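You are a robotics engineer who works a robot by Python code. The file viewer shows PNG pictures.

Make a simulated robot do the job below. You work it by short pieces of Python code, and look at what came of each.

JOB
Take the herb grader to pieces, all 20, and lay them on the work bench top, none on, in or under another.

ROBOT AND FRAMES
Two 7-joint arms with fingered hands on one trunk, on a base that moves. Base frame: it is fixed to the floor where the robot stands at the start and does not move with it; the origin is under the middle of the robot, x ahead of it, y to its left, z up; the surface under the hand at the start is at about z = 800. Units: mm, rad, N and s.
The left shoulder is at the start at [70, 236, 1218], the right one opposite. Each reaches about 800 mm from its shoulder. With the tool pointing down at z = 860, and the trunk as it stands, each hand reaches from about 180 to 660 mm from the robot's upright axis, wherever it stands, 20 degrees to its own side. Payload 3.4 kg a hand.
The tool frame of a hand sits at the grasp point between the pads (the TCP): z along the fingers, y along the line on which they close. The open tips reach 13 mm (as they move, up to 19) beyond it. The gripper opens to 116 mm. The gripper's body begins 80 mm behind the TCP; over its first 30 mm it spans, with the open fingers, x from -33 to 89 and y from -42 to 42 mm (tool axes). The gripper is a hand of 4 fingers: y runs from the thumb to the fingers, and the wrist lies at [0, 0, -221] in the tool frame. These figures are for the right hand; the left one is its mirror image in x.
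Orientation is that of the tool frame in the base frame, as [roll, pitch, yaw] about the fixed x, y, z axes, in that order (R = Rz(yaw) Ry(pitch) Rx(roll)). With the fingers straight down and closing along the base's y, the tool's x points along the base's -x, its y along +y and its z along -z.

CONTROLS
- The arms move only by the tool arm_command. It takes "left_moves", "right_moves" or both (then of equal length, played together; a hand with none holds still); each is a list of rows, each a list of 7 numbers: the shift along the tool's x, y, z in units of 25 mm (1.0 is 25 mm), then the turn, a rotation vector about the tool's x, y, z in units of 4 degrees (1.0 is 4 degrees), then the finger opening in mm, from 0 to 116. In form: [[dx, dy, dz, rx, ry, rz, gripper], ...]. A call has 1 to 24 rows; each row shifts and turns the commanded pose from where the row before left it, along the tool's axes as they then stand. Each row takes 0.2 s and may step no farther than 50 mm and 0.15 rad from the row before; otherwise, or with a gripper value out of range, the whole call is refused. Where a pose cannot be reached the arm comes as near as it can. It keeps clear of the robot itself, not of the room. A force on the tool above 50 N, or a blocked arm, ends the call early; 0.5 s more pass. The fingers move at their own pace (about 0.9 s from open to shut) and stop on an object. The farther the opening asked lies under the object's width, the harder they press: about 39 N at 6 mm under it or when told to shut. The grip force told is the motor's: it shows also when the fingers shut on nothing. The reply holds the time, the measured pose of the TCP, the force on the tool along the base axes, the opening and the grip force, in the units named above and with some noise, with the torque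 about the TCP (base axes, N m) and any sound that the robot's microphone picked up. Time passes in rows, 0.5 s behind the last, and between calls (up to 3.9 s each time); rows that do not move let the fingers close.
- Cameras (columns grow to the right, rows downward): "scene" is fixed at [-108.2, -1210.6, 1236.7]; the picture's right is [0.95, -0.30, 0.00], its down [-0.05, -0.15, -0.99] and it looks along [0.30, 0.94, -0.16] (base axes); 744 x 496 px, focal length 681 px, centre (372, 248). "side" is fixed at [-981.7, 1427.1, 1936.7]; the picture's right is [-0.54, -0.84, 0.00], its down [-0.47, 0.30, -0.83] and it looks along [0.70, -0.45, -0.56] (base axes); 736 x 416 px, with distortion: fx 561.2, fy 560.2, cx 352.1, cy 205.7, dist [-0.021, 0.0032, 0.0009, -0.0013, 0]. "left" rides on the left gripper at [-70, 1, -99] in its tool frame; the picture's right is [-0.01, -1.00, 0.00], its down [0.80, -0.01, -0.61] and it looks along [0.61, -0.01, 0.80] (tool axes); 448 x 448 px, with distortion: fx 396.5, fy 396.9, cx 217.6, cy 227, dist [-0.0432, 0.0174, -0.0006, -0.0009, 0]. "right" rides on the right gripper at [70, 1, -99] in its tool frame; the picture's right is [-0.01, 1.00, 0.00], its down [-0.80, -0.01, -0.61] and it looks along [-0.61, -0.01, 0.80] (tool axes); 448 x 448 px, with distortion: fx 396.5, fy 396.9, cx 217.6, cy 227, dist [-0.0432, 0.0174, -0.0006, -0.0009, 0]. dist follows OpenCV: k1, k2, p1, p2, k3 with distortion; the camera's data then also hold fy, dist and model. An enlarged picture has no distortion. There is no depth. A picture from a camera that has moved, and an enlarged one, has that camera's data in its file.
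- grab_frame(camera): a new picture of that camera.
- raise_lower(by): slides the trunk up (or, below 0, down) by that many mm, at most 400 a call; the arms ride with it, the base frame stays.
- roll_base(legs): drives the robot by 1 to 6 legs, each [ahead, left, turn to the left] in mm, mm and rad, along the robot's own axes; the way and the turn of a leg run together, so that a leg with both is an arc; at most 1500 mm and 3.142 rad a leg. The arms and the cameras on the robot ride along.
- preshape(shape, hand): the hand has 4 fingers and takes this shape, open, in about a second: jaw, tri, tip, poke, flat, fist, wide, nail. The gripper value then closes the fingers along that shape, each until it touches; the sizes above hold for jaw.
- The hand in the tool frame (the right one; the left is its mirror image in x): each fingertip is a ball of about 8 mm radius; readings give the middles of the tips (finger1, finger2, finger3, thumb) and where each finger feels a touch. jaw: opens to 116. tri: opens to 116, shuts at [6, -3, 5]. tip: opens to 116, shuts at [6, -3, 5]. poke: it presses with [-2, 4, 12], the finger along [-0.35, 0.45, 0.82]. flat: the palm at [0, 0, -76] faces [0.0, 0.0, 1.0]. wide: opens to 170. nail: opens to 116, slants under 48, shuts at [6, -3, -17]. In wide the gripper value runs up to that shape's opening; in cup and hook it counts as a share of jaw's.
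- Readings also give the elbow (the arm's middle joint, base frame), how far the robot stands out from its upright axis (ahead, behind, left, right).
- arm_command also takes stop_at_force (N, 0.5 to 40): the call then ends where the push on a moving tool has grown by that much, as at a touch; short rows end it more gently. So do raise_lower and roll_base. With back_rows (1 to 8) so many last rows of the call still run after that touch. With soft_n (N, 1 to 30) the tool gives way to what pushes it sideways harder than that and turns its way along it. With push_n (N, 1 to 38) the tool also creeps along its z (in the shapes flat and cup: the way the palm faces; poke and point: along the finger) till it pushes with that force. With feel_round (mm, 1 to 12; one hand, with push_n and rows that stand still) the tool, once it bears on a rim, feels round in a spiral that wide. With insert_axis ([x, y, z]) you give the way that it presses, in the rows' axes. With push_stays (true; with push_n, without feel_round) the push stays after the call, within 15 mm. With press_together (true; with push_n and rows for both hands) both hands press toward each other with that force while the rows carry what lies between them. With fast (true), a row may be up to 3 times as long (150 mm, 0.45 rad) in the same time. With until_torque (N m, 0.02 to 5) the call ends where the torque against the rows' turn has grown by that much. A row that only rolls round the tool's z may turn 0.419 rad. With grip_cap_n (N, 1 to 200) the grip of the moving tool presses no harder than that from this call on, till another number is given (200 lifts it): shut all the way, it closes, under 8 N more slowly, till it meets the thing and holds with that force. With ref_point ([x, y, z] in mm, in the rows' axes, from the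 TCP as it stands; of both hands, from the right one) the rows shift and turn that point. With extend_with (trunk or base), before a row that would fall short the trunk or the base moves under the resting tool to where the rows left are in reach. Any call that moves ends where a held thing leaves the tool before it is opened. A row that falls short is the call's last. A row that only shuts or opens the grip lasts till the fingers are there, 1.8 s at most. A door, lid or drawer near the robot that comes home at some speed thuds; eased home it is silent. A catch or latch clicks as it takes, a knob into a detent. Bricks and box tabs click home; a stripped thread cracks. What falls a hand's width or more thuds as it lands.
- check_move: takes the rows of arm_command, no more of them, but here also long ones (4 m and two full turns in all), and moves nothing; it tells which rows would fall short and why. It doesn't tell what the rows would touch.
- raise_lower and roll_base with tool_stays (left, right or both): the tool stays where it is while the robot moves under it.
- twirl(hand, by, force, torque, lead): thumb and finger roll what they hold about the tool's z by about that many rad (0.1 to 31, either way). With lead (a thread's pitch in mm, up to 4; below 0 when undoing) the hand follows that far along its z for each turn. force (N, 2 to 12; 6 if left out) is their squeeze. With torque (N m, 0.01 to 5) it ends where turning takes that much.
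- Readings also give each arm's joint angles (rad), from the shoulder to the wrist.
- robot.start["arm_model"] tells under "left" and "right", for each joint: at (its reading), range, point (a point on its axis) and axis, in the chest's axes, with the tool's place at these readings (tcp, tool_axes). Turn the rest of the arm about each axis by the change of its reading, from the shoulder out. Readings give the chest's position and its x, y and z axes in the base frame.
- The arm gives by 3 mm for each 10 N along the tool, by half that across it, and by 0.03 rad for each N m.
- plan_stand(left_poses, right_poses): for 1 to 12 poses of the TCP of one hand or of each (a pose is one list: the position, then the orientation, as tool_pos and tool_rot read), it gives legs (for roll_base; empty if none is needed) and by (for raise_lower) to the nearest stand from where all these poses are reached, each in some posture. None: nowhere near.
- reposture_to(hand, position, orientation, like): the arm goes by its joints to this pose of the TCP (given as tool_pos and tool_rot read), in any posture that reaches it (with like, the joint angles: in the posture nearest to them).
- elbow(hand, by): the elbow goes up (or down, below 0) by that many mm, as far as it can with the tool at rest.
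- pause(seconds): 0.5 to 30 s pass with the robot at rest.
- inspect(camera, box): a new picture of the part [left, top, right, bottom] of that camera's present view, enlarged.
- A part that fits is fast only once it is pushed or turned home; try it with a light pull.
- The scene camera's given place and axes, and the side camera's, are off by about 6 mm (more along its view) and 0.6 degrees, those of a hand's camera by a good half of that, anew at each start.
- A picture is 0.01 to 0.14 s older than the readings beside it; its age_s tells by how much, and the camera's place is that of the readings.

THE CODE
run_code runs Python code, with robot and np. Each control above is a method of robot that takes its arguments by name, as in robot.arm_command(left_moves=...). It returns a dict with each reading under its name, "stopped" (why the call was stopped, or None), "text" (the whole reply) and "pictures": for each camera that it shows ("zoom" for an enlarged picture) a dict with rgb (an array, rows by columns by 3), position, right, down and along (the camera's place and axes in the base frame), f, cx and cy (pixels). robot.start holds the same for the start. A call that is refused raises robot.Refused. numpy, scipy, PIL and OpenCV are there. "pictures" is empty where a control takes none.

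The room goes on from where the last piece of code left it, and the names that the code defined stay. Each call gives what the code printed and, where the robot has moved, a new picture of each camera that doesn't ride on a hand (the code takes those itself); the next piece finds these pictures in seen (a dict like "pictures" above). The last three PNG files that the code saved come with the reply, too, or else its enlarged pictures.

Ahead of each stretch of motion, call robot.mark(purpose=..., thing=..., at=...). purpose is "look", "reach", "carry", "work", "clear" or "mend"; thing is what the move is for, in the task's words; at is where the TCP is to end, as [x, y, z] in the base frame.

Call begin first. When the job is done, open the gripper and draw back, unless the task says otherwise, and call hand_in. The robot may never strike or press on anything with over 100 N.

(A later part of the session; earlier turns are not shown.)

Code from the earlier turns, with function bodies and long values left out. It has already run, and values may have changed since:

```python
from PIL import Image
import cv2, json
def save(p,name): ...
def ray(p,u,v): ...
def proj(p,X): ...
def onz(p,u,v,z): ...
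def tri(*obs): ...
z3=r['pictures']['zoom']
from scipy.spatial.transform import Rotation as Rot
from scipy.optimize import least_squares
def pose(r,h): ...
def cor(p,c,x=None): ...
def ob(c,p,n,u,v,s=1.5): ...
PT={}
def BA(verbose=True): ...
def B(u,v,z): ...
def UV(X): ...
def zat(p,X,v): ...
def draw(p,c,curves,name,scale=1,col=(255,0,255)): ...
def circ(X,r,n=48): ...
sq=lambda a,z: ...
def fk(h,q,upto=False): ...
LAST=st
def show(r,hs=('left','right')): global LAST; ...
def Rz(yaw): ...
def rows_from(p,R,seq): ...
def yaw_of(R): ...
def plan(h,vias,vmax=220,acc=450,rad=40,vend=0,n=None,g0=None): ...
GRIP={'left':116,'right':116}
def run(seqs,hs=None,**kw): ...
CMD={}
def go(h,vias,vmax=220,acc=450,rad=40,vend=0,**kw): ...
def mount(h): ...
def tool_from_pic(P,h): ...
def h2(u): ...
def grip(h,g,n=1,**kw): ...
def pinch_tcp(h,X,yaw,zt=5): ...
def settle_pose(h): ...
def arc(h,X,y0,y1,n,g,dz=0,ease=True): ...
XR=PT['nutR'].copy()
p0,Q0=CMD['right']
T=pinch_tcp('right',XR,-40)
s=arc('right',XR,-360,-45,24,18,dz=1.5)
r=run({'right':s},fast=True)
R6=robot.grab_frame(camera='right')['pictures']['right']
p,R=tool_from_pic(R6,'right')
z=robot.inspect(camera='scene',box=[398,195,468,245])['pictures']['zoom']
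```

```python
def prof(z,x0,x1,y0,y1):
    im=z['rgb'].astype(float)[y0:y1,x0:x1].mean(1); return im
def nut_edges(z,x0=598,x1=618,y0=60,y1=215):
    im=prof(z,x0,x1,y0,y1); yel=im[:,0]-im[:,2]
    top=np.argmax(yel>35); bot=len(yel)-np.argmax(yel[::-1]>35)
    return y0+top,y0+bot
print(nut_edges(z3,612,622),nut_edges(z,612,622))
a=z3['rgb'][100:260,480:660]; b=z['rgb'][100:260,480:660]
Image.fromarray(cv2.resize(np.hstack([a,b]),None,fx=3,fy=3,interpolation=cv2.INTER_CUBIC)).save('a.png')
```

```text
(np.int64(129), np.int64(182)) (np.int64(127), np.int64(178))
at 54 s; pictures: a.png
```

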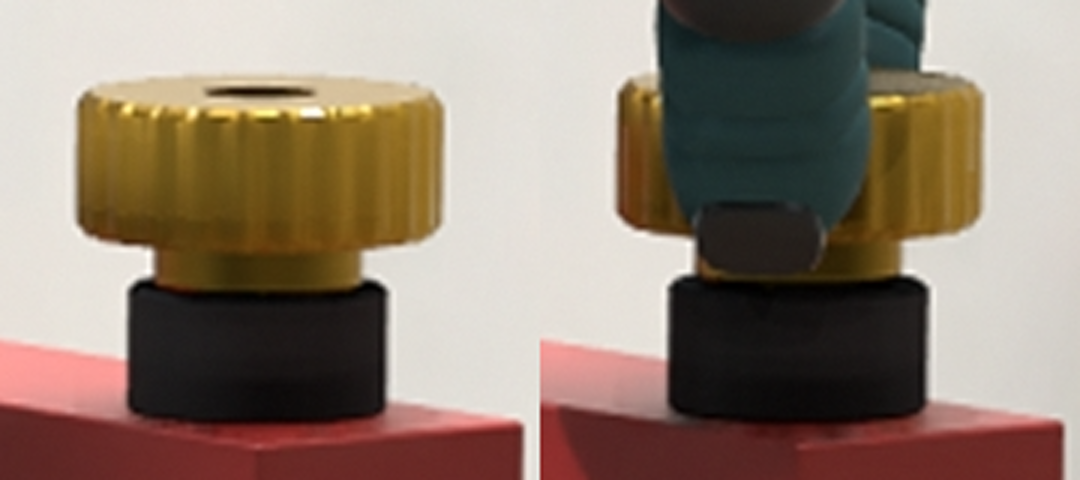

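```python
import io,contextlib
def quiet(f,*a,**k):
    with contextlib.redirect_stdout(io.StringIO()): return f(*a,**k)
def nut_rise(side):
    z=robot.inspect(camera='scene',box=[398,185,468,235])['pictures']['zoom']
    x0,x1,ref,mm={'right':(612,622,182,.232),'left':(122,130,124,.252)}[side]
    off=z['cy']-z3['cy']
    im=prof(z,x0,x1,0,int(ref+off+10)); yel=(im[:,0]-im[:,2]>35)&(im[:,1]-im[:,2]>22)
    bot=len(yel)-np.argmax(yel[::-1]); top=np.argmax(yel)
    return (ref+off-bot)*mm,(bot-top)*mm,z
def stroke(h,X,rise,ya,yb,pull=2.5,rewind=True):
    X1=X+[0,0,rise-0.7]
    if rewind:
        p0,Q0=CMD[h]; Xc=p0+Q0@np.array([19*(1 if h=='right' else -1),0,5])
        s=[(p0,Q0,40)]+arc(h,np.array([X1[0],X1[1],Xc[2]]),yb,ya,16,40,dz=X1[2]-Xc[2]); s+=[s[-1],(s[-1][0],s[-1][1],12)]
        r=quiet(run,{h:s},fast=True,grip_cap_n=13)
        if r['stopped']: print('stopped',r['stopped']); return None
    r=quiet(run,{h:arc(h,X1,ya,yb,22,12,dz=pull)},fast=True)
    ri,hh,z=nut_rise(h)
    print('t',r['clock'],r['stopped'],'rise',round(ri,2),'h',round(hh,1),'F',r[h+'_wrist_force'],'grip',r[h+'_grip_force'],'touch',r.get(h+'_touch'),'q7',r[h+'_joint angles'][6],'elb z',r[h+'_elbow'][2])
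    save(z,'b.png')
    return None if r['stopped'] else ri
rise=nut_rise('right')[0]; print(rise)
XR=PT['nutR'].copy(); XR[2]=1072.8
robot.mark(purpose='work',thing='right nut',at=list(pinch_tcp('right',XR+[0,0,5],-45)))
yb=-45
for k in range(3):
    r2=stroke('right',XR,rise,-365,-45)
    if r2 is None or r2-rise>1.6: break
    rise=r2
R6=robot.grab_frame(camera='right')['pictures']['right']; save(R6,'a.png')
```

```text
0.9744000000000106
t 64.3 None rise 1.9 h 12.1 F [0.3, -3.7, -0.5] grip 12.7 touch [[18.5, 13.0, 5.4], None, None, [18.8, -12.8, 4.0]] q7 -2.765 elb z 1235.1
t 74.9 None rise 3.06 h 11.8 F [-0.2, 0.6, -0.7] grip 12.8 touch [[18.9, 13.5, 3.5], None, None, [18.1, -13.4, 4.3]] q7 -2.768 elb z 1233.6
t 85.5 None rise 4.22 h 12.1 F [-1.9, 1.5, -1.5] grip 12.7 touch [[19.8, 14.1, 3.6], None, None, [19.8, -12.8, 4.4]] q7 -2.763 elb z 1233.3
at 86 s; pictures: scene, side, b.png, a.png
```

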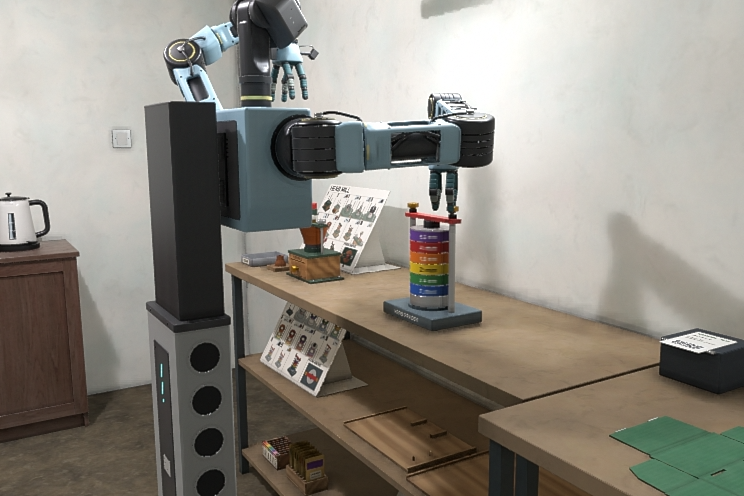

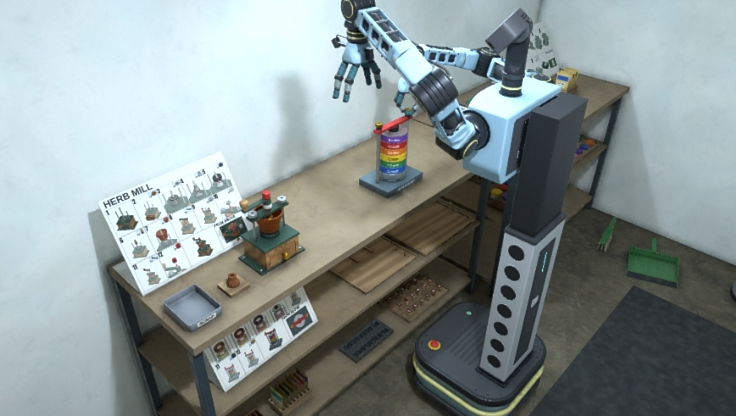

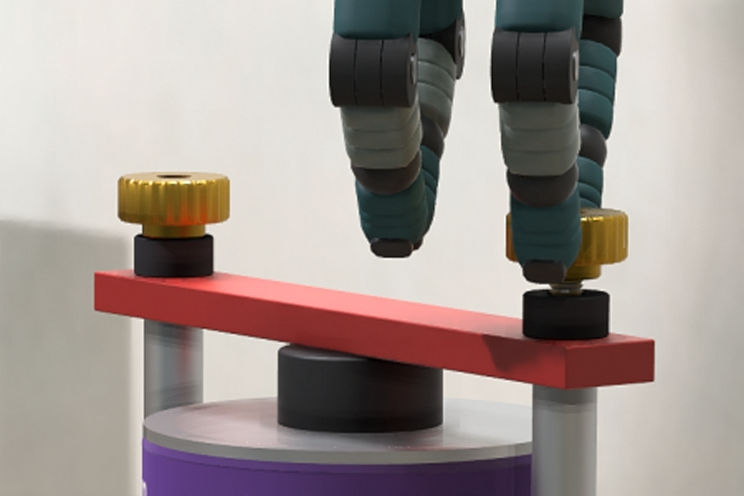

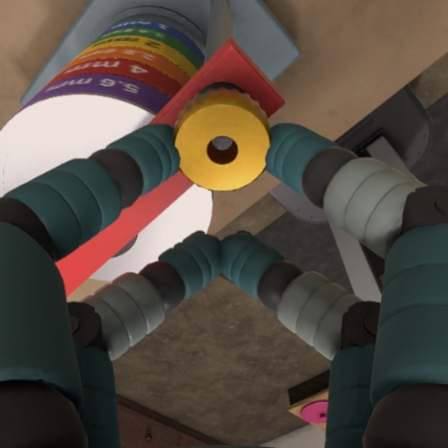

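```python
for k in range(6):
    r2=stroke('right',XR,rise,-365,-45,pull=3)
    if r2 is None or r2-rise>1.65 or r2>10.5: break
    rise=r2
R6=robot.grab_frame(camera='right')['pictures']['right']; save(R6,'a.png')
```

```text
t 95.9 None rise 6.54 h 11.8 F [-0.5, 1.0, -1.0] grip 12.6 touch [[17.6, 12.7, 3.9], None, None, [19.1, -13.0, 4.2]] q7 -2.766 elb z 1237.4
at 96 s; pictures: scene, side, b.png, a.png
```

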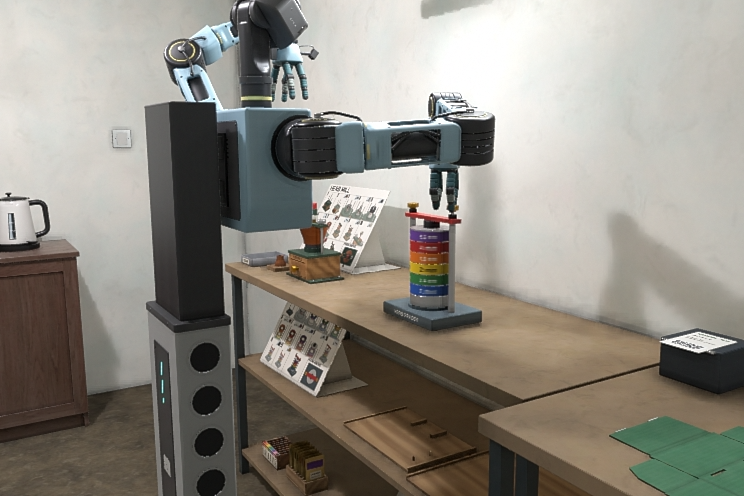

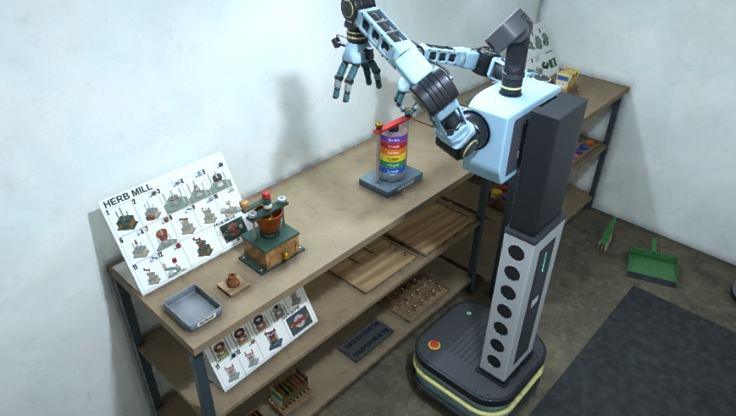

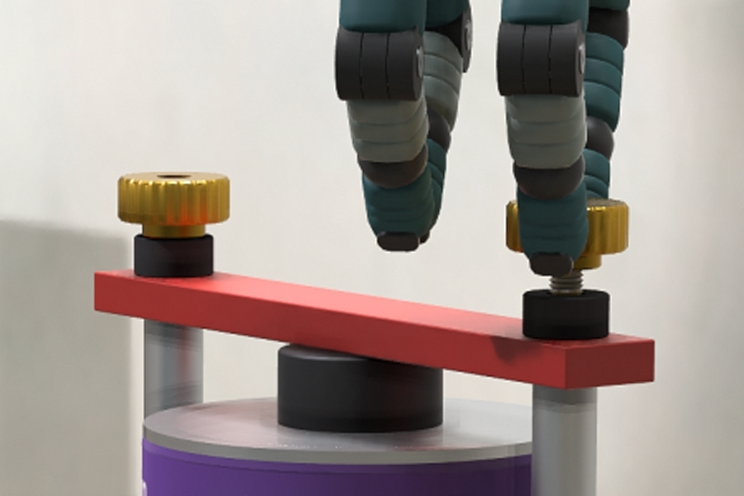

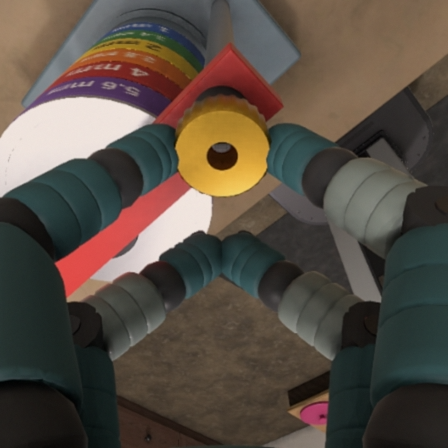

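```python
p0,Q0=CMD['right']
Xp=B(450,72,810.5); Tp=pinch_tcp('right',Xp,-90)
robot.mark(purpose='carry',thing='right nut',at=list(Tp))
r=run({'right':[(p0+[0,0,d],Q0,12) for d in (4,9,14,19)]},stop_at_force=6)
ri,hh,z=nut_rise('right'); print(ri,r['right_touch']); save(z,'b.png')
```

```text
t 97.2 stopped: None
  right uvz [ 560.6   103.15 1102.3 ] yaw -44.7 tilt [0.  0.1] F [0.5, -0.2, 0.4] gap 20.0 grip 12.9 q [1.642, 0.419, -1.342, 1.562, 1.634, -1.826, -2.766] elb [ 417. -158. 1246.]
   err right [-2.15  0.5  -1.02] rows 4
    ["right joints allow a turn about the tool's z of: [5.76, -0.175]"]
25.334400000000013 [[18.0, 13.4, 4.3], None, None, [19.1, -13.0, 4.0]]
at 97 s; pictures: scene, side, b.png
```

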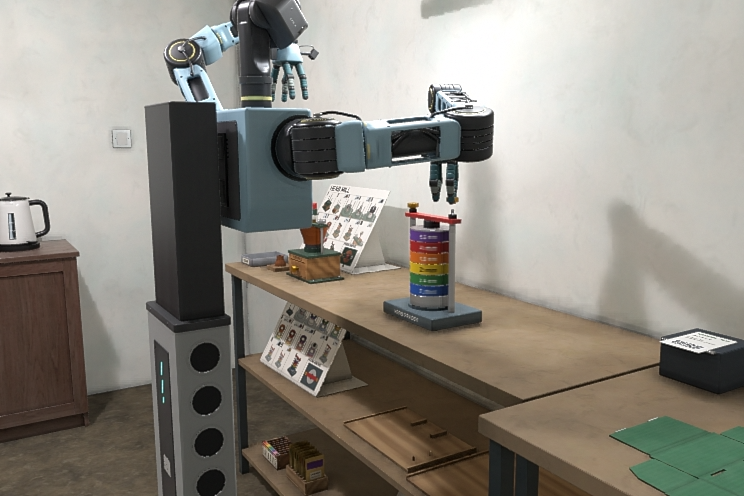

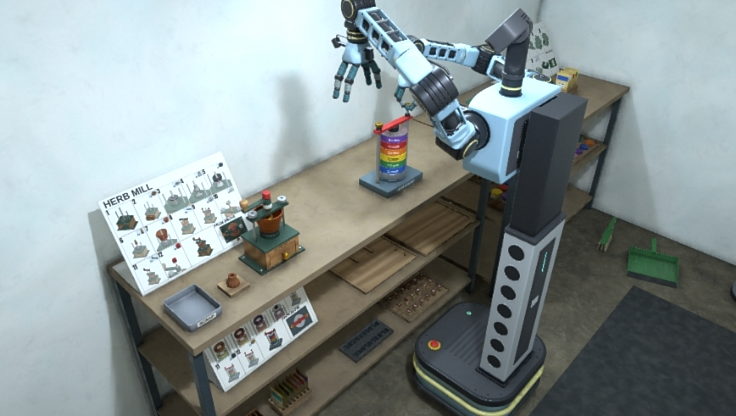

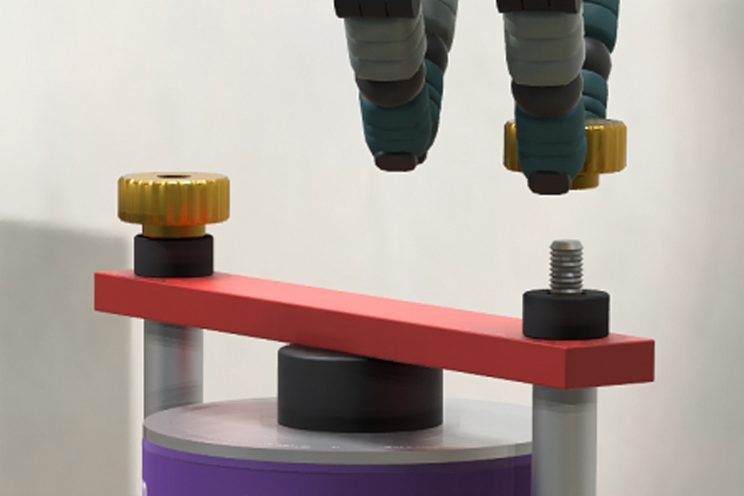

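```python
Tp[2]=814.5
r=go('right',[(B(452,85,1103),-70,12,75),(Tp+[0,0,9],-90,12)],vmax=230)
def down(h,dz,g,step=2.5,f=3):
    p0,Q0=CMD[h]; n=int(np.ceil(dz/step))
    r=run({h:[(p0-[0,0,dz*(i+1)/n],Q0,g) for i in range(n)]},stop_at_force=f)
    return r
r=down('right',14,12)
p,R=settle_pose('right'); print(UV(p),r['right_touch'],r['right_fingertips'])
z=robot.inspect(camera='scene',box=[380,280,470,350])['pictures']['zoom']; save(z,'b.png')
save(robot.grab_frame(camera='right')['pictures']['right'],'a.png')
```

```text
t 100.0 stopped: None
  right uvz [448.38  89.71 822.3 ] yaw -89.6 tilt [-0.1 -0.1] F [-0.8, -0.2, -1.1] gap 20.0 grip 13.1 q [1.203, 0.574, -1.77, 1.918, 1.131, -1.318, -1.709] elb [ 384. -194. 1134.]
   err right [-1.62 -1.29 -1.2 ] rows 12
    ["right joints allow a turn about the tool's z of: [5.76, -1.396]"]
t 101.8 stopped: stopped in row 6 (right hand): the force on the tool changed by as much as was asked; the commanded pose now lies on the row's line, as far along as the tool got
  right uvz [448.75  89.93 813.1 ] yaw -89.6 tilt [-0.1 -0.1] F [0.5, 0.5, -0.3] gap 20.1 grip 13.3 q [1.187, 0.565, -1.777, 1.895, 1.117, -1.304, -1.714] elb [ 382. -190. 1127.]
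   err right [-1.25 -1.07  3.6 ] rows 6
    ["right joints allow a turn about the tool's z of: [5.76, -1.396]", "stopped in row 6 (right hand): the force on the tool changed by as much as was asked; the commanded pose now lies on the row's line, as far along as the tool got"]
[449.74  91.66 813.41] [[19.2, 13.1, 3.8], None, None, [19.1, -13.2, 4.4]] [[18.6, 18.0, 4.0], [-18.6, 5.9, 0.8], [-19.4, -6.2, -0.4], [18.9, -18.3, 4.3]]
at 102 s; pictures: scene, side, b.png, a.png
```

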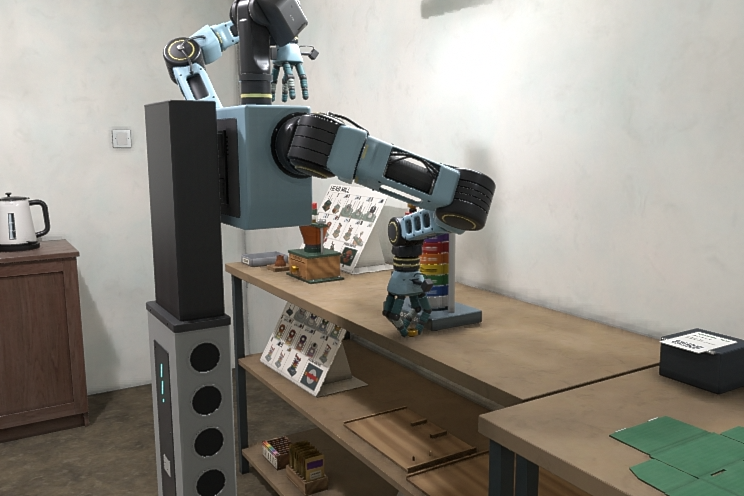

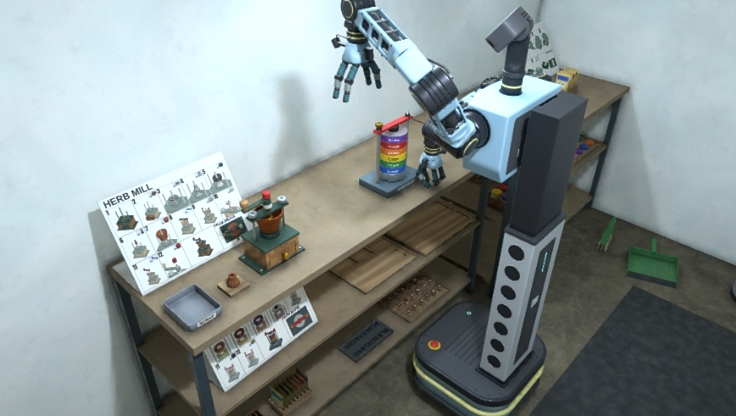

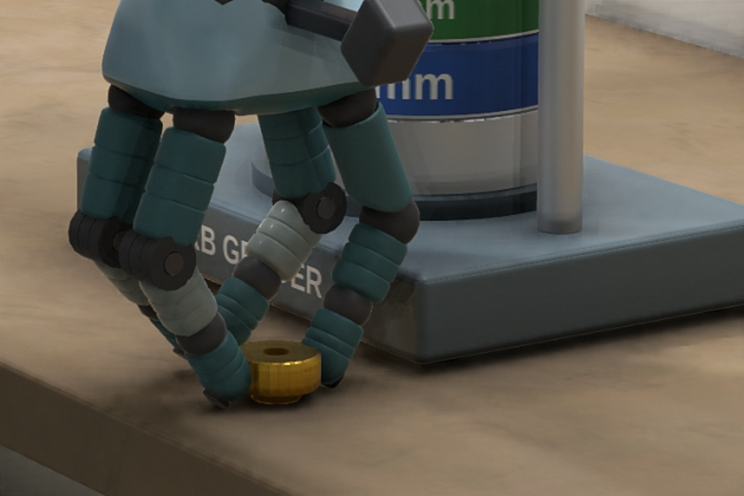

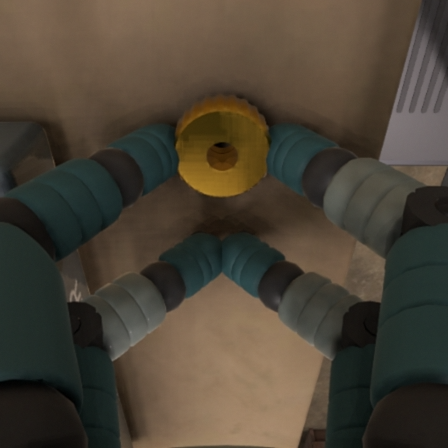

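```python
def resync(h):
    p,R=settle_pose(h); p2,R2_=pose(LAST,h)
    CMD[h]=((2*p+p2)/3,R); return CMD[h]
p0,Q0=resync('right')
XS=PT['nutR'].copy(); XS[2]=1061.2; TS=pinch_tcp('right',XS,-90)
robot.mark(purpose='clear',thing='right nut',at=list(p0+[0,0,30]))
GRIP['right']=36
r=run({'right':[(p0,Q0,36),(p0+[0,0,2],Q0,36)]})
robot.mark(purpose='reach',thing='right spacer',at=list(TS))
r=go('right',[(B(452,95,1112),-90,36,70),(TS+[0,0,46],-90,34,25),(TS+[0,0,20],-90,34)],vmax=230)
def pic(h,curves,name='a.png',tips=True):
    P=robot.grab_frame(camera=h)['pictures'][h]; p,R=tool_from_pic(P,h)
    draw(P,h,list(curves)+([[p+R@t] for t in np.array(LAST[h+'_fingertips'])] if tips else []),name,2); print('tcp by camera',UV(p),round(yaw_of(R),1)); return P
P=pic('right',[circ([XS[0],XS[1],1063.5],10),[[XS[0],XS[1],1075.5]]])
```

```text
t 103.4 stopped: None
  right uvz [448.89  91.75 816.  ] yaw -89.6 tilt [-0.  -0.1] F [0.0, -0.1, 1.1] gap 35.9 grip 0.0 q [1.189, 0.565, -1.775, 1.901, 1.119, -1.307, -1.712] elb [ 386. -191. 1131.]
   err right [-0.52  0.67  0.69] rows 2
    ["right joints allow a turn about the tool's z of: [5.76, -1.396]"]
t 106.5 stopped: None
  right uvz [ 576.91  108.69 1087.8 ] yaw -90.2 tilt [0.1 0.1] F [0.4, 0.0, 0.0] gap 35.8 grip 0.1 q [1.682, 0.398, -1.447, 1.499, 1.66, -1.742, -2.018] elb [ 417. -151. 1255.]
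   err right [0.73 0.48 1.6 ] rows 13
    ["right joints allow a turn about the tool's z of: [5.061, -0.873]"]
tcp by camera [ 576.54  109.51 1087.47] -90.2
at 106 s; pictures: scene, side, a.png
```

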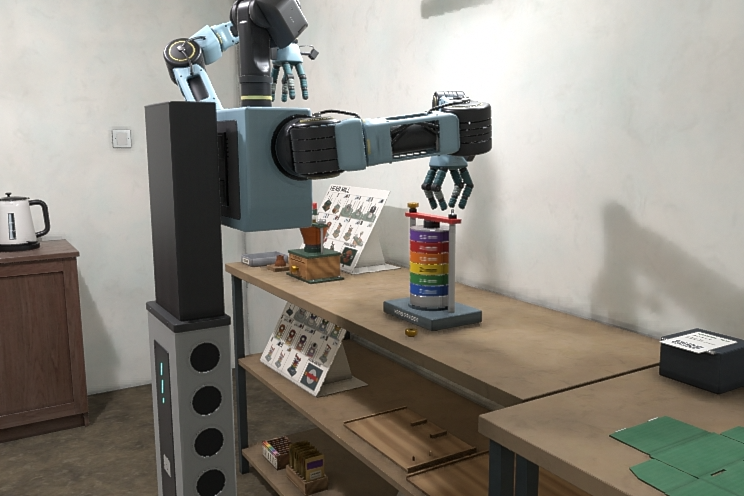

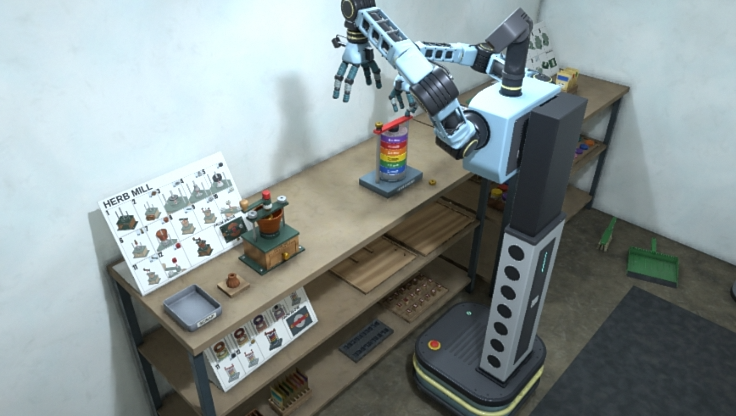

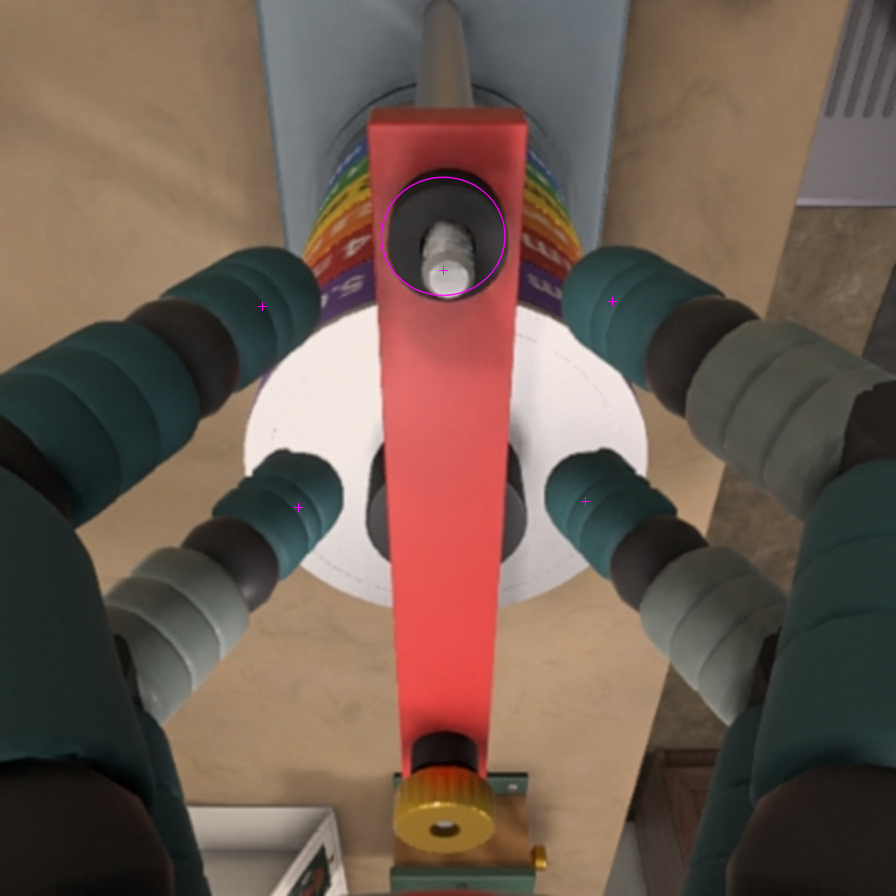

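```python
CMD['right']=(CMD['right'][0]+B(.5,.7,1.3),CMD['right'][1])
Q=Rz(-90)
r=run({'right':[(TS+[0,0,12],Q,30),(TS+[0,0,4],Q,30),(TS,Q,30),(TS,Q,30),(TS,Q,8),(TS,Q,8)]},grip_cap_n=9)
print(r['right_touch'],r['right_fingertips'])
Xp=B(445,125,808); Tp=pinch_tcp('right',Xp,-90)
if r['right_touch'][0] and r['right_touch'][3]:
    robot.mark(purpose='carry',thing='right spacer',at=list(Tp))
    r=run({'right':[(TS+[0,0,d],Q,8) for d in (4,10,17,24,31)]},stop_at_force=6)
    print(r['right_touch'],r['right_fingertips'])
P=pic('right',[])
z=robot.inspect(camera='scene',box=[398,185,468,235])['pictures']['zoom']; save(z,'b.png')
```

```text
t 109.0 stopped: None
  right uvz [ 574.87  106.72 1065.6 ] yaw -90.3 tilt [0.2 0.2] F [-0.7, -0.2, 2.5] gap 14.1 grip 7.2 q [1.644, 0.415, -1.463, 1.531, 1.63, -1.705, -2.011] elb [ 416. -152. 1245.]
   err right [-1.3  -1.49 -0.6 ] rows 6
    ["right joints allow a turn about the tool's z of: [5.061, -0.873]"]
[[16.3, 8.9, 5.9], [-19.5, 12.8, 13.1], [-18.1, -13.0, 13.9], [17.5, -11.1, 3.9]] [[19.3, 14.5, 5.0], [-19.3, 12.0, 4.3], [-18.9, -13.3, 3.8], [18.6, -15.5, 4.0]]
t 110.9 stopped: None
  right uvz [ 576.18  106.61 1096.5 ] yaw -90.1 tilt [0.1 0. ] F [0.1, 0.3, -0.8] gap 15.0 grip 4.1 q [1.688, 0.4, -1.424, 1.497, 1.662, -1.766, -2.018] elb [ 417. -150. 1256.]
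   err right [ 0.01 -1.61 -0.7 ] rows 5
    ["right joints allow a turn about the tool's z of: [5.061, -0.873]"]
[[16.0, 8.1, 3.9], None, None, [16.2, -11.2, 3.7]] [[19.8, 13.4, 3.9], [-18.6, 9.0, 2.1], [-19.2, -9.1, 1.4], [18.3, -16.8, 4.0]]
tcp by camera [ 576.23  106.88 1097.83] -90.2
at 111 s; pictures: scene, side, a.png, b.png
```

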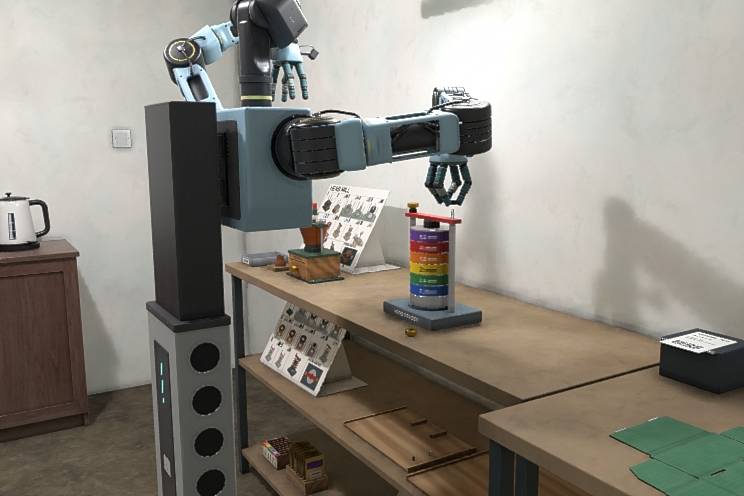

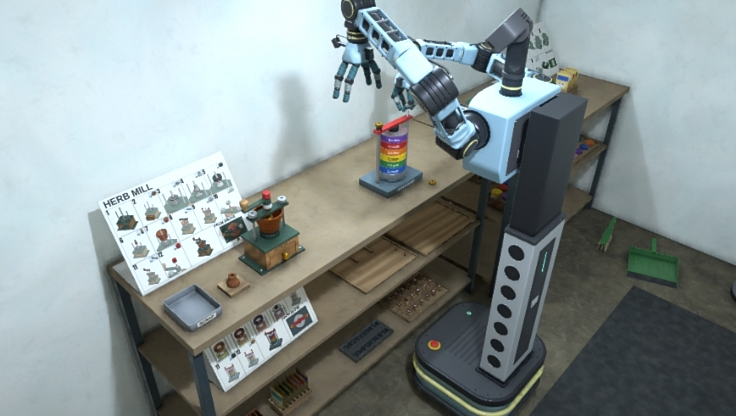

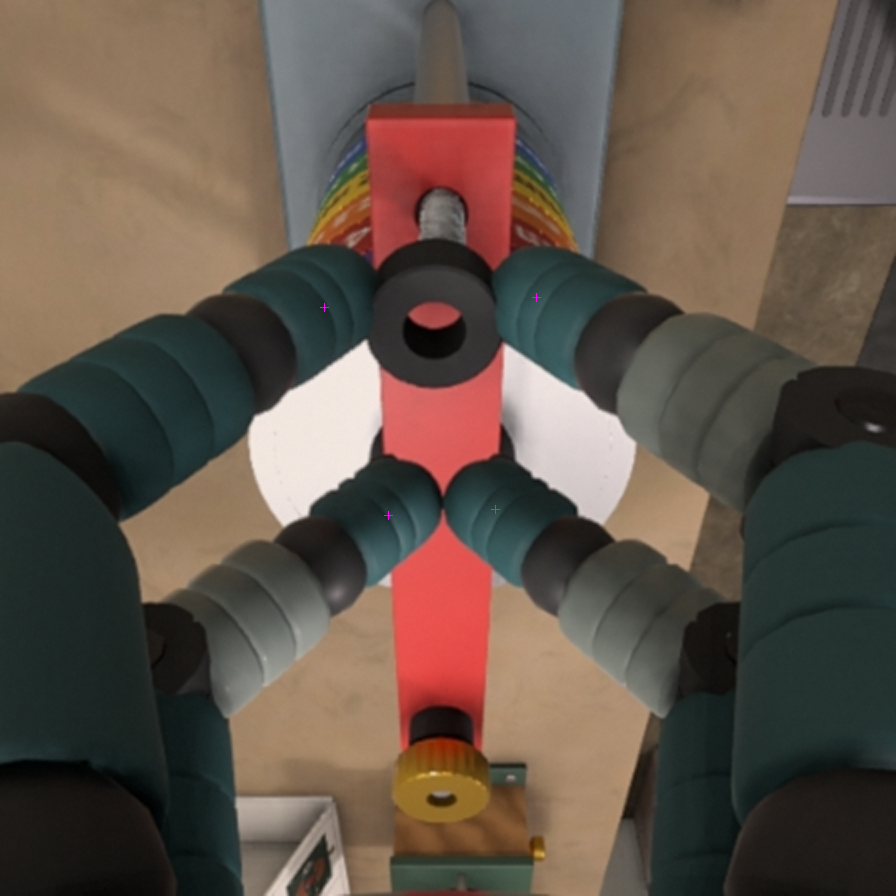

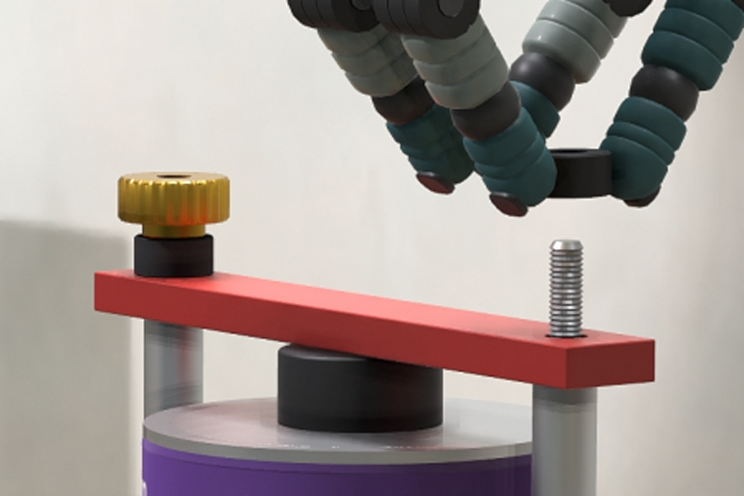

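```python
def ik(h,P,Q,elb,q0):
    Mc=np.array(LAST['chest axes']).T; c=np.array(LAST['chest position'])
    def res(q):
        p,R,pts,_=fk(h,q)
        return np.r_[Mc@p+c-P,200*Rot.from_matrix((Mc@R).T@Q).as_rotvec(),0.05*(Mc@pts[3]+c-elb)]
    so=least_squares(res,q0); return so.x,np.abs(so.fun[:6]).max()
q=np.array(LAST['left_joint angles']); p0,Q0=pose(LAST,'left'); e0=np.array(LAST['left_elbow'])
for f in np.linspace(0.1,1,10):
    q,e=ik('left',p0+(B(577,230,1080)-p0)*f,Rz(-180),e0+(B(417,487,1255)-e0)*f,q); print(q,round(e,1))
```

```text
[ 0.17  2.3   0.33  1.64 -0.75  1.94 -1.28] 0.0
[ 0.04  2.24  0.48  1.73 -0.78  1.88 -1.13] 0.1
[-0.16  2.19  0.69  1.78 -0.83  1.83 -0.99] 0.1
[-0.42  2.17  0.93  1.82 -0.91  1.8  -0.85] 0.1
[-0.7   2.19  1.19  1.83 -1.    1.78 -0.73] 0.1
[-0.95  2.26  1.4   1.81 -1.11  1.77 -0.64] 0.1
[-1.15  2.36  1.54  1.76 -1.21  1.77 -0.56] 0.1
[-1.29  2.47  1.62  1.69 -1.31  1.76 -0.52] 0.1
[-1.4   2.59  1.66  1.59 -1.41  1.74 -0.51] 0.0
[-1.47  2.73  1.68  1.47 -1.49  1.72 -0.51] 0.0
at 111 s; pictures: none, as the robot has not moved
```

```python
Xp=B(446,125,808.5); Tp=pinch_tcp('right',Xp,-90)
r=go('right',[(B(448,135,1100),-90,8,75),(Tp+[0,0,7],-90,8)],vmax=210,acc=400)
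print(r['right_touch'])
r=down('right',9,8,f=2.5)
print(r['right_touch'],r['right_fingertips'])
z=robot.inspect(camera='scene',box=[370,280,460,350])['pictures']['zoom']; save(z,'b.png')
P=pic('right',[])
qa=np.array(LAST['left_joint angles'])
qb,e=ik('left',B(560,250,1160),Rz(-270),B(400,500,1290),[1.8,0.4,-1.5,1.5,-1.4,1.8,-2.1]); print(qb,e)
Mc=np.array(LAST['chest axes']).T; c=np.array(LAST['chest position'])
for f in np.linspace(0,1,11):
    p,R,pts,_=fk('left',qa+(qb-qa)*f); print(UV(Mc@p+c).round(),UV(Mc@pts[5]+c).round(),UV(Mc@pts[3]+c).round(),(Mc@R)[:,2])
```

```text
t 114.0 stopped: None
  right uvz [443.65 143.42 819.5 ] yaw -90.1 tilt [0.1 0. ] F [-0.1, 0.2, -0.2] gap 14.3 grip 4.1 q [1.286, 0.379, -1.841, 1.827, 1.203, -1.286, -1.593] elb [ 406. -147. 1135.]
   err right [-2.35 -0.58 -1.  ] rows 13
    ["right joints allow a turn about the tool's z of: [5.411, -1.396]"]
[[16.0, 7.3, 3.9], None, None, [16.2, -11.0, 3.8]]
t 115.5 stopped: stopped in row 4 (right hand): the force on the tool changed by as much as was asked; the commanded pose now lies on the row's line, as far along as the tool got
  right uvz [443.89 143.57 813.5 ] yaw -90.1 tilt [0.1 0. ] F [0.8, 0.2, 2.0] gap 12.2 grip 5.2 q [1.276, 0.37, -1.848, 1.812, 1.19, -1.279, -1.595] elb [ 411. -144. 1132.]
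   err right [-2.11 -0.43  2.  ] rows 4
    ["right joints allow a turn about the tool's z of: [5.411, -1.396]", "stopped in row 4 (right hand): the force on the tool changed by as much as was asked; the commanded pose now lies on the row's line, as far along as the tool got"]
[[16.2, 8.3, 4.3], None, None, [17.3, -13.3, 7.9]] [[19.5, 12.8, 4.3], [-18.6, 6.3, 2.0], [-18.7, -7.1, 1.7], [18.8, -16.0, 4.8]]
tcp by camera [445.1  145.04 814.28] -90.1
[ 1.81  0.46 -1.4   1.47 -1.36  1.86 -2.08] 0.01991953254711459
[ 375.  551. 1356.] [ 374.  549. 1577.] [ 110.  569. 1427.] [ 0.    0.01 -1.  ]
[ 371.  598. 1324.] [ 356.  632. 1542.] [  98.  609. 1382.] [ 0.1  -0.13 -0.99]
[ 381.  624. 1280.] [ 358.  690. 1490.] [ 102.  639. 1332.] [ 0.17 -0.27 -0.95]
[ 404.  625. 1233.] [ 382.  719. 1433.] [ 123.  658. 1285.] [ 0.2  -0.39 -0.9 ]
[ 439.  602. 1193.] [ 425.  716. 1382.] [ 158.  665. 1245.] [ 0.18 -0.48 -0.86]
[ 477.  559. 1164.] [ 477.  683. 1348.] [ 203.  660. 1217.] [ 0.13 -0.54 -0.83]
[ 512.  501. 1149.] [ 528.  622. 1333.] [ 253.  644. 1204.] [ 0.06 -0.55 -0.83]
[ 538.  434. 1145.] [ 567.  541. 1336.] [ 302.  617. 1207.] [-0.01 -0.5  -0.87]
[ 554.  366. 1148.] [ 587.  446. 1351.] [ 345.  581. 1225.] [-0.06 -0.39 -0.92]
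[ 560.  303. 1154.] [ 584.  346. 1369.] [ 376.  537. 1254.] [-0.06 -0.22 -0.97]
[ 560.  250. 1160.] [ 560.  250. 1381.] [ 394.  488. 1290.] [ 0. -0. -1.]
at 116 s; pictures: scene, side, b.png, a.png
```

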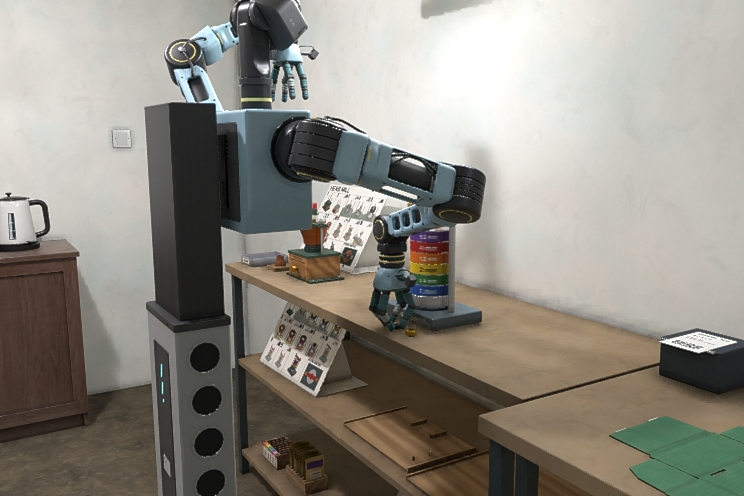

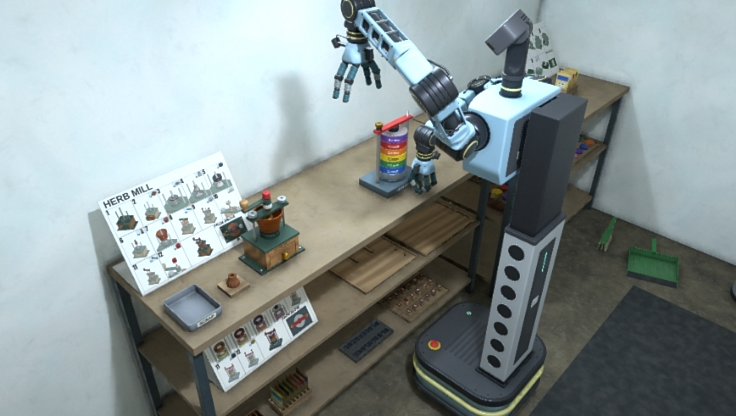

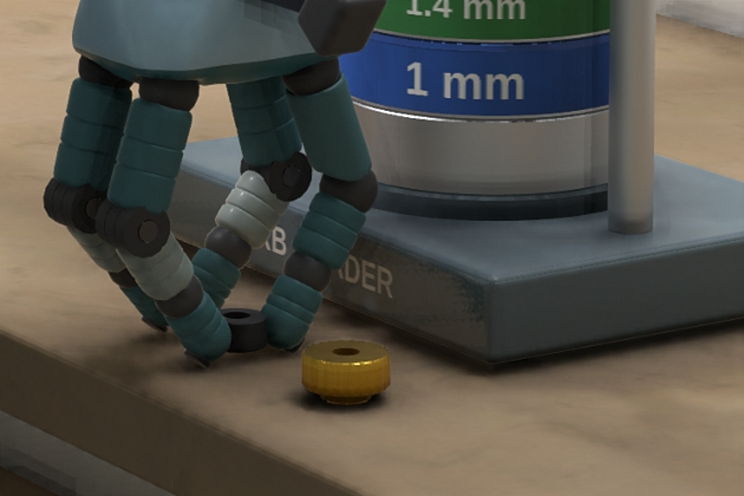

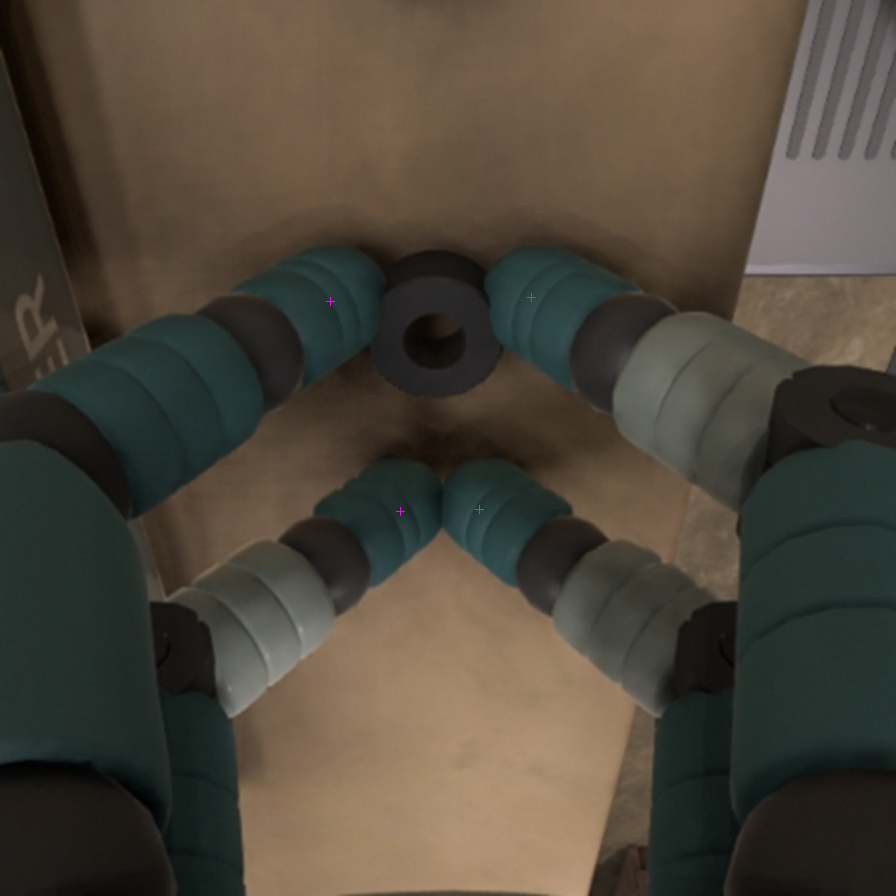

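```python
p0,Q0=resync('right')
W=B(490,35,1135)
robot.mark(purpose='clear',thing='right spacer',at=list(W))
r=run({'right':[(p0,Q0,32)]})
r=go('right',[(p0+[0,0,90],-90,34,50),(B(462,80,1020),-90,40,80),(W,-90,46)],vmax=230)
Pl=B(562,258,1160); Ql=Rz(-275)
qb,e=ik('left',Pl,Ql,B(400,500,1290),qb)
XL=PT['nutL'].copy(); XL[2]=1072.8
robot.mark(purpose='reach',thing='left nut',at=list(pinch_tcp('left',XL,-305)))
r=robot.reposture_to(hand='left',position=[float(a) for a in Pl],orientation=[float(a) for a in Rot.from_matrix(Ql).as_euler('xyz')],like=[float(a) for a in qb]); show(r); print([l for l in r['text'].split('\n') if 'allow' in l])
CMD['left']=None
L1=pic('left',[[PT['nutL']],circ(PT['nutL'],14),[[XR[0],XR[1],1075.5]],[PT['barLN']],[PT['barRN']],[PT['barRF']]])
```

```text
t 117.0 stopped: None
  right uvz [444.91 143.52 813.9 ] yaw -90.1 tilt [0.1 0. ] F [-0.5, -0.1, 0.6] gap 31.2 grip 0.0 q [1.274, 0.375, -1.848, 1.815, 1.19, -1.276, -1.597] elb [ 409. -148. 1131.]
   err right [ 0.21 -1.03 -0.12] rows 1
    ["right joints allow a turn about the tool's z of: [5.411, -1.396]"]
t 120.7 stopped: None
  right uvz [ 489.82   33.2  1133.6 ] yaw -90.3 tilt [-0.3  0.2] F [0.0, 0.6, 0.4] gap 44.8 grip 0.0 q [1.777, 0.752, -1.365, 1.941, 1.848, -1.829, -1.892] elb [ 370. -236. 1271.]
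   err right [-0.18 -1.8  -1.4 ] rows 11
    ["right joints allow a turn about the tool's z of: [5.411, -1.047]"]
t 125.2 stopped: None
  left uvz [ 561.34  257.28 1161.2 ] yaw 84.9 tilt [0.1 0.1] F [-0.6, 0.3, 0.1] gap 116.2 grip 0.0 q [1.848, 0.475, -1.433, 1.517, -1.333, 1.843, -2.142] elb [ 397.  501. 1296.]
  right uvz [ 490.92   30.98 1133.8 ] yaw -90.2 tilt [-0.4  0.3] F [-0.4, -0.6, -0.4] gap 44.8 grip 0.0 q [1.785, 0.757, -1.374, 1.948, 1.854, -1.82, -1.89] elb [ 369. -237. 1269.]
[]
tcp by camera [ 562.05  257.27 1160.53] 85.1
at 125 s; pictures: scene, side, a.png
```

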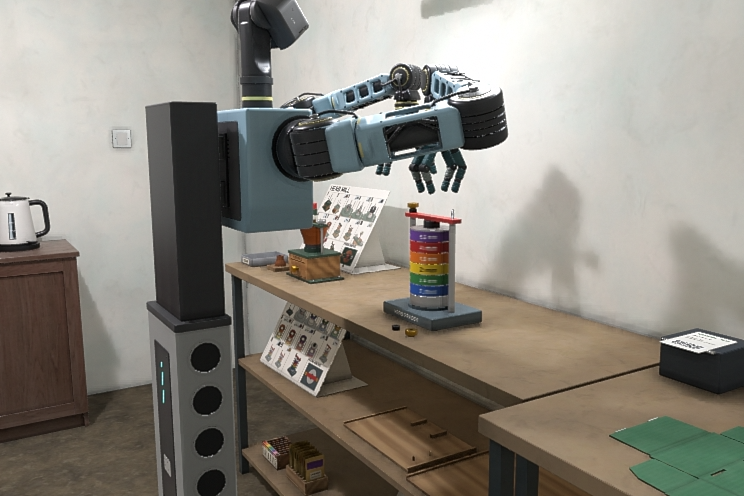

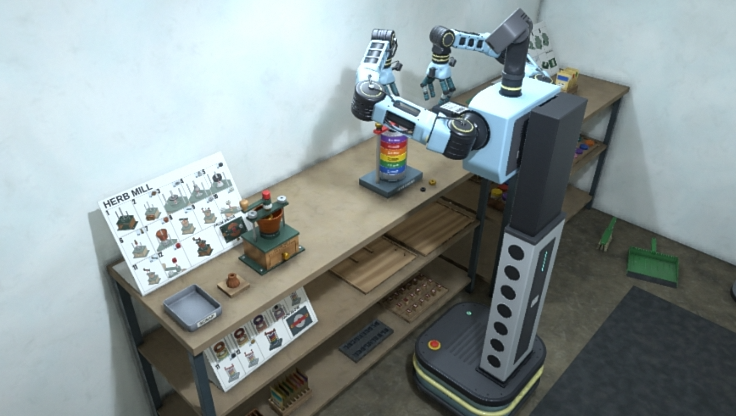

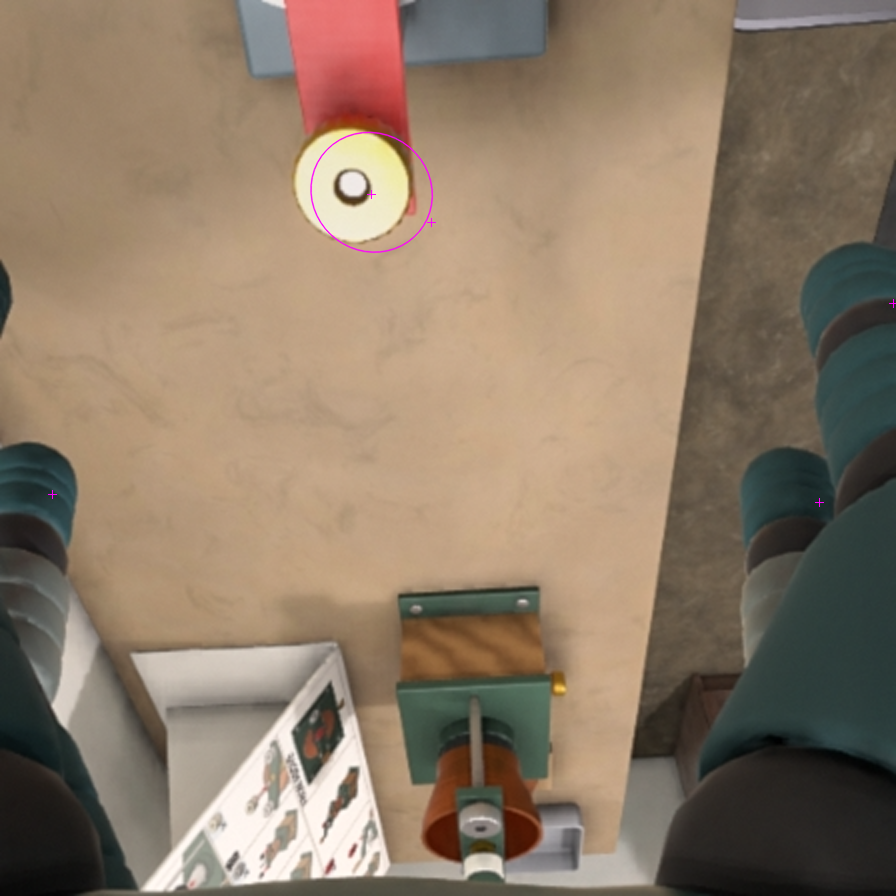

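```python
p,R=tool_from_pic(L1,'left')
for t,(u,v) in zip([(19,-66,5),(19,66,5),(-19,-66,5)],[(793,494),(25,490),(865,299)]): ob('left',L1,p+R@np.array(t),h2(u),h2(v),2)
ob('left',L1,'nutL',h2(352),h2(187),1.5); ob('left',L1,'barLN',h2(416),h2(214),2); ob('left',L1,'baseLN',h2(545),h2(53),2)
so=BA(); print(UV(PT['nutL']))
CMD['left']=(Pl,Ql)
XL=PT['nutL'].copy(); XL[2]=1072.8
TL=pinch_tcp('left',XL,-305)
r=go('left',[(TL+[0,0,24],-305,42)],vmax=150)
L2=pic('left',[[PT['nutL']],circ(PT['nutL'],14),[PT['barLN']]])
```

```text
bNR [ 467.91 -232.49  796.69] [2.24 2.74 2.26]
barLN [ 483.75  393.97 1053.09] [0.61 0.68 1.  ]
barRF [ 554.89  212.26 1053.47] [0.6  0.73 1.05]
barRN [ 528.64  205.99 1052.33] [0.51 0.54 0.84]
baseLN [423.89 387.18 828.87] [1.63 1.79 2.2 ]
baseLNb [423.49 388.45 801.73] [2.29 2.94 2.31]
baseRF [617.17 221.19 829.1 ] [1.69 1.62 2.83]
baseRN [472.77 184.64 829.68] [1.13 1.18 2.16]
baseRNb [471.27 185.31 802.52] [2.21 2.95 2.21]
nutL [ 499.94  380.43 1078.  ] [0.48 0.59 0.88]
nutR [ 537.83  224.92 1078.24] [0.44 0.51 0.79]
scene [ 1.81 -2.08 -1.27] [ 0.03 -0.23  0.27]
side [-0.9   0.56  0.58] [ 0.28 -0.18 -0.05]
left [4.09 0.54 1.07] [-0.16  0.13 -0.03]
right [-1.47 -0.46 -0.21] [-0.1   0.06 -0.12]
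rms 0.5313017324507546 max 2.479214764353401
[ 576.69  249.19 1078.  ]
t 126.9 stopped: None
  left uvz [ 587.72  263.94 1102.6 ] yaw 55.1 tilt [-0.1 -0.1] F [0.4, 0.5, -0.8] gap 36.2 grip 0.0 q [1.751, 0.478, -1.487, 1.484, -1.424, 1.749, -2.733] elb [ 404.  503. 1264.]
   err left [ 0.13 -0.81  0.8 ] rows 6
    ["left joints allow a turn about the tool's z of: [0.175, -5.76]"]
tcp by camera [ 588.9   262.93 1103.57] 54.9
at 127 s; pictures: scene, side, a.png
```

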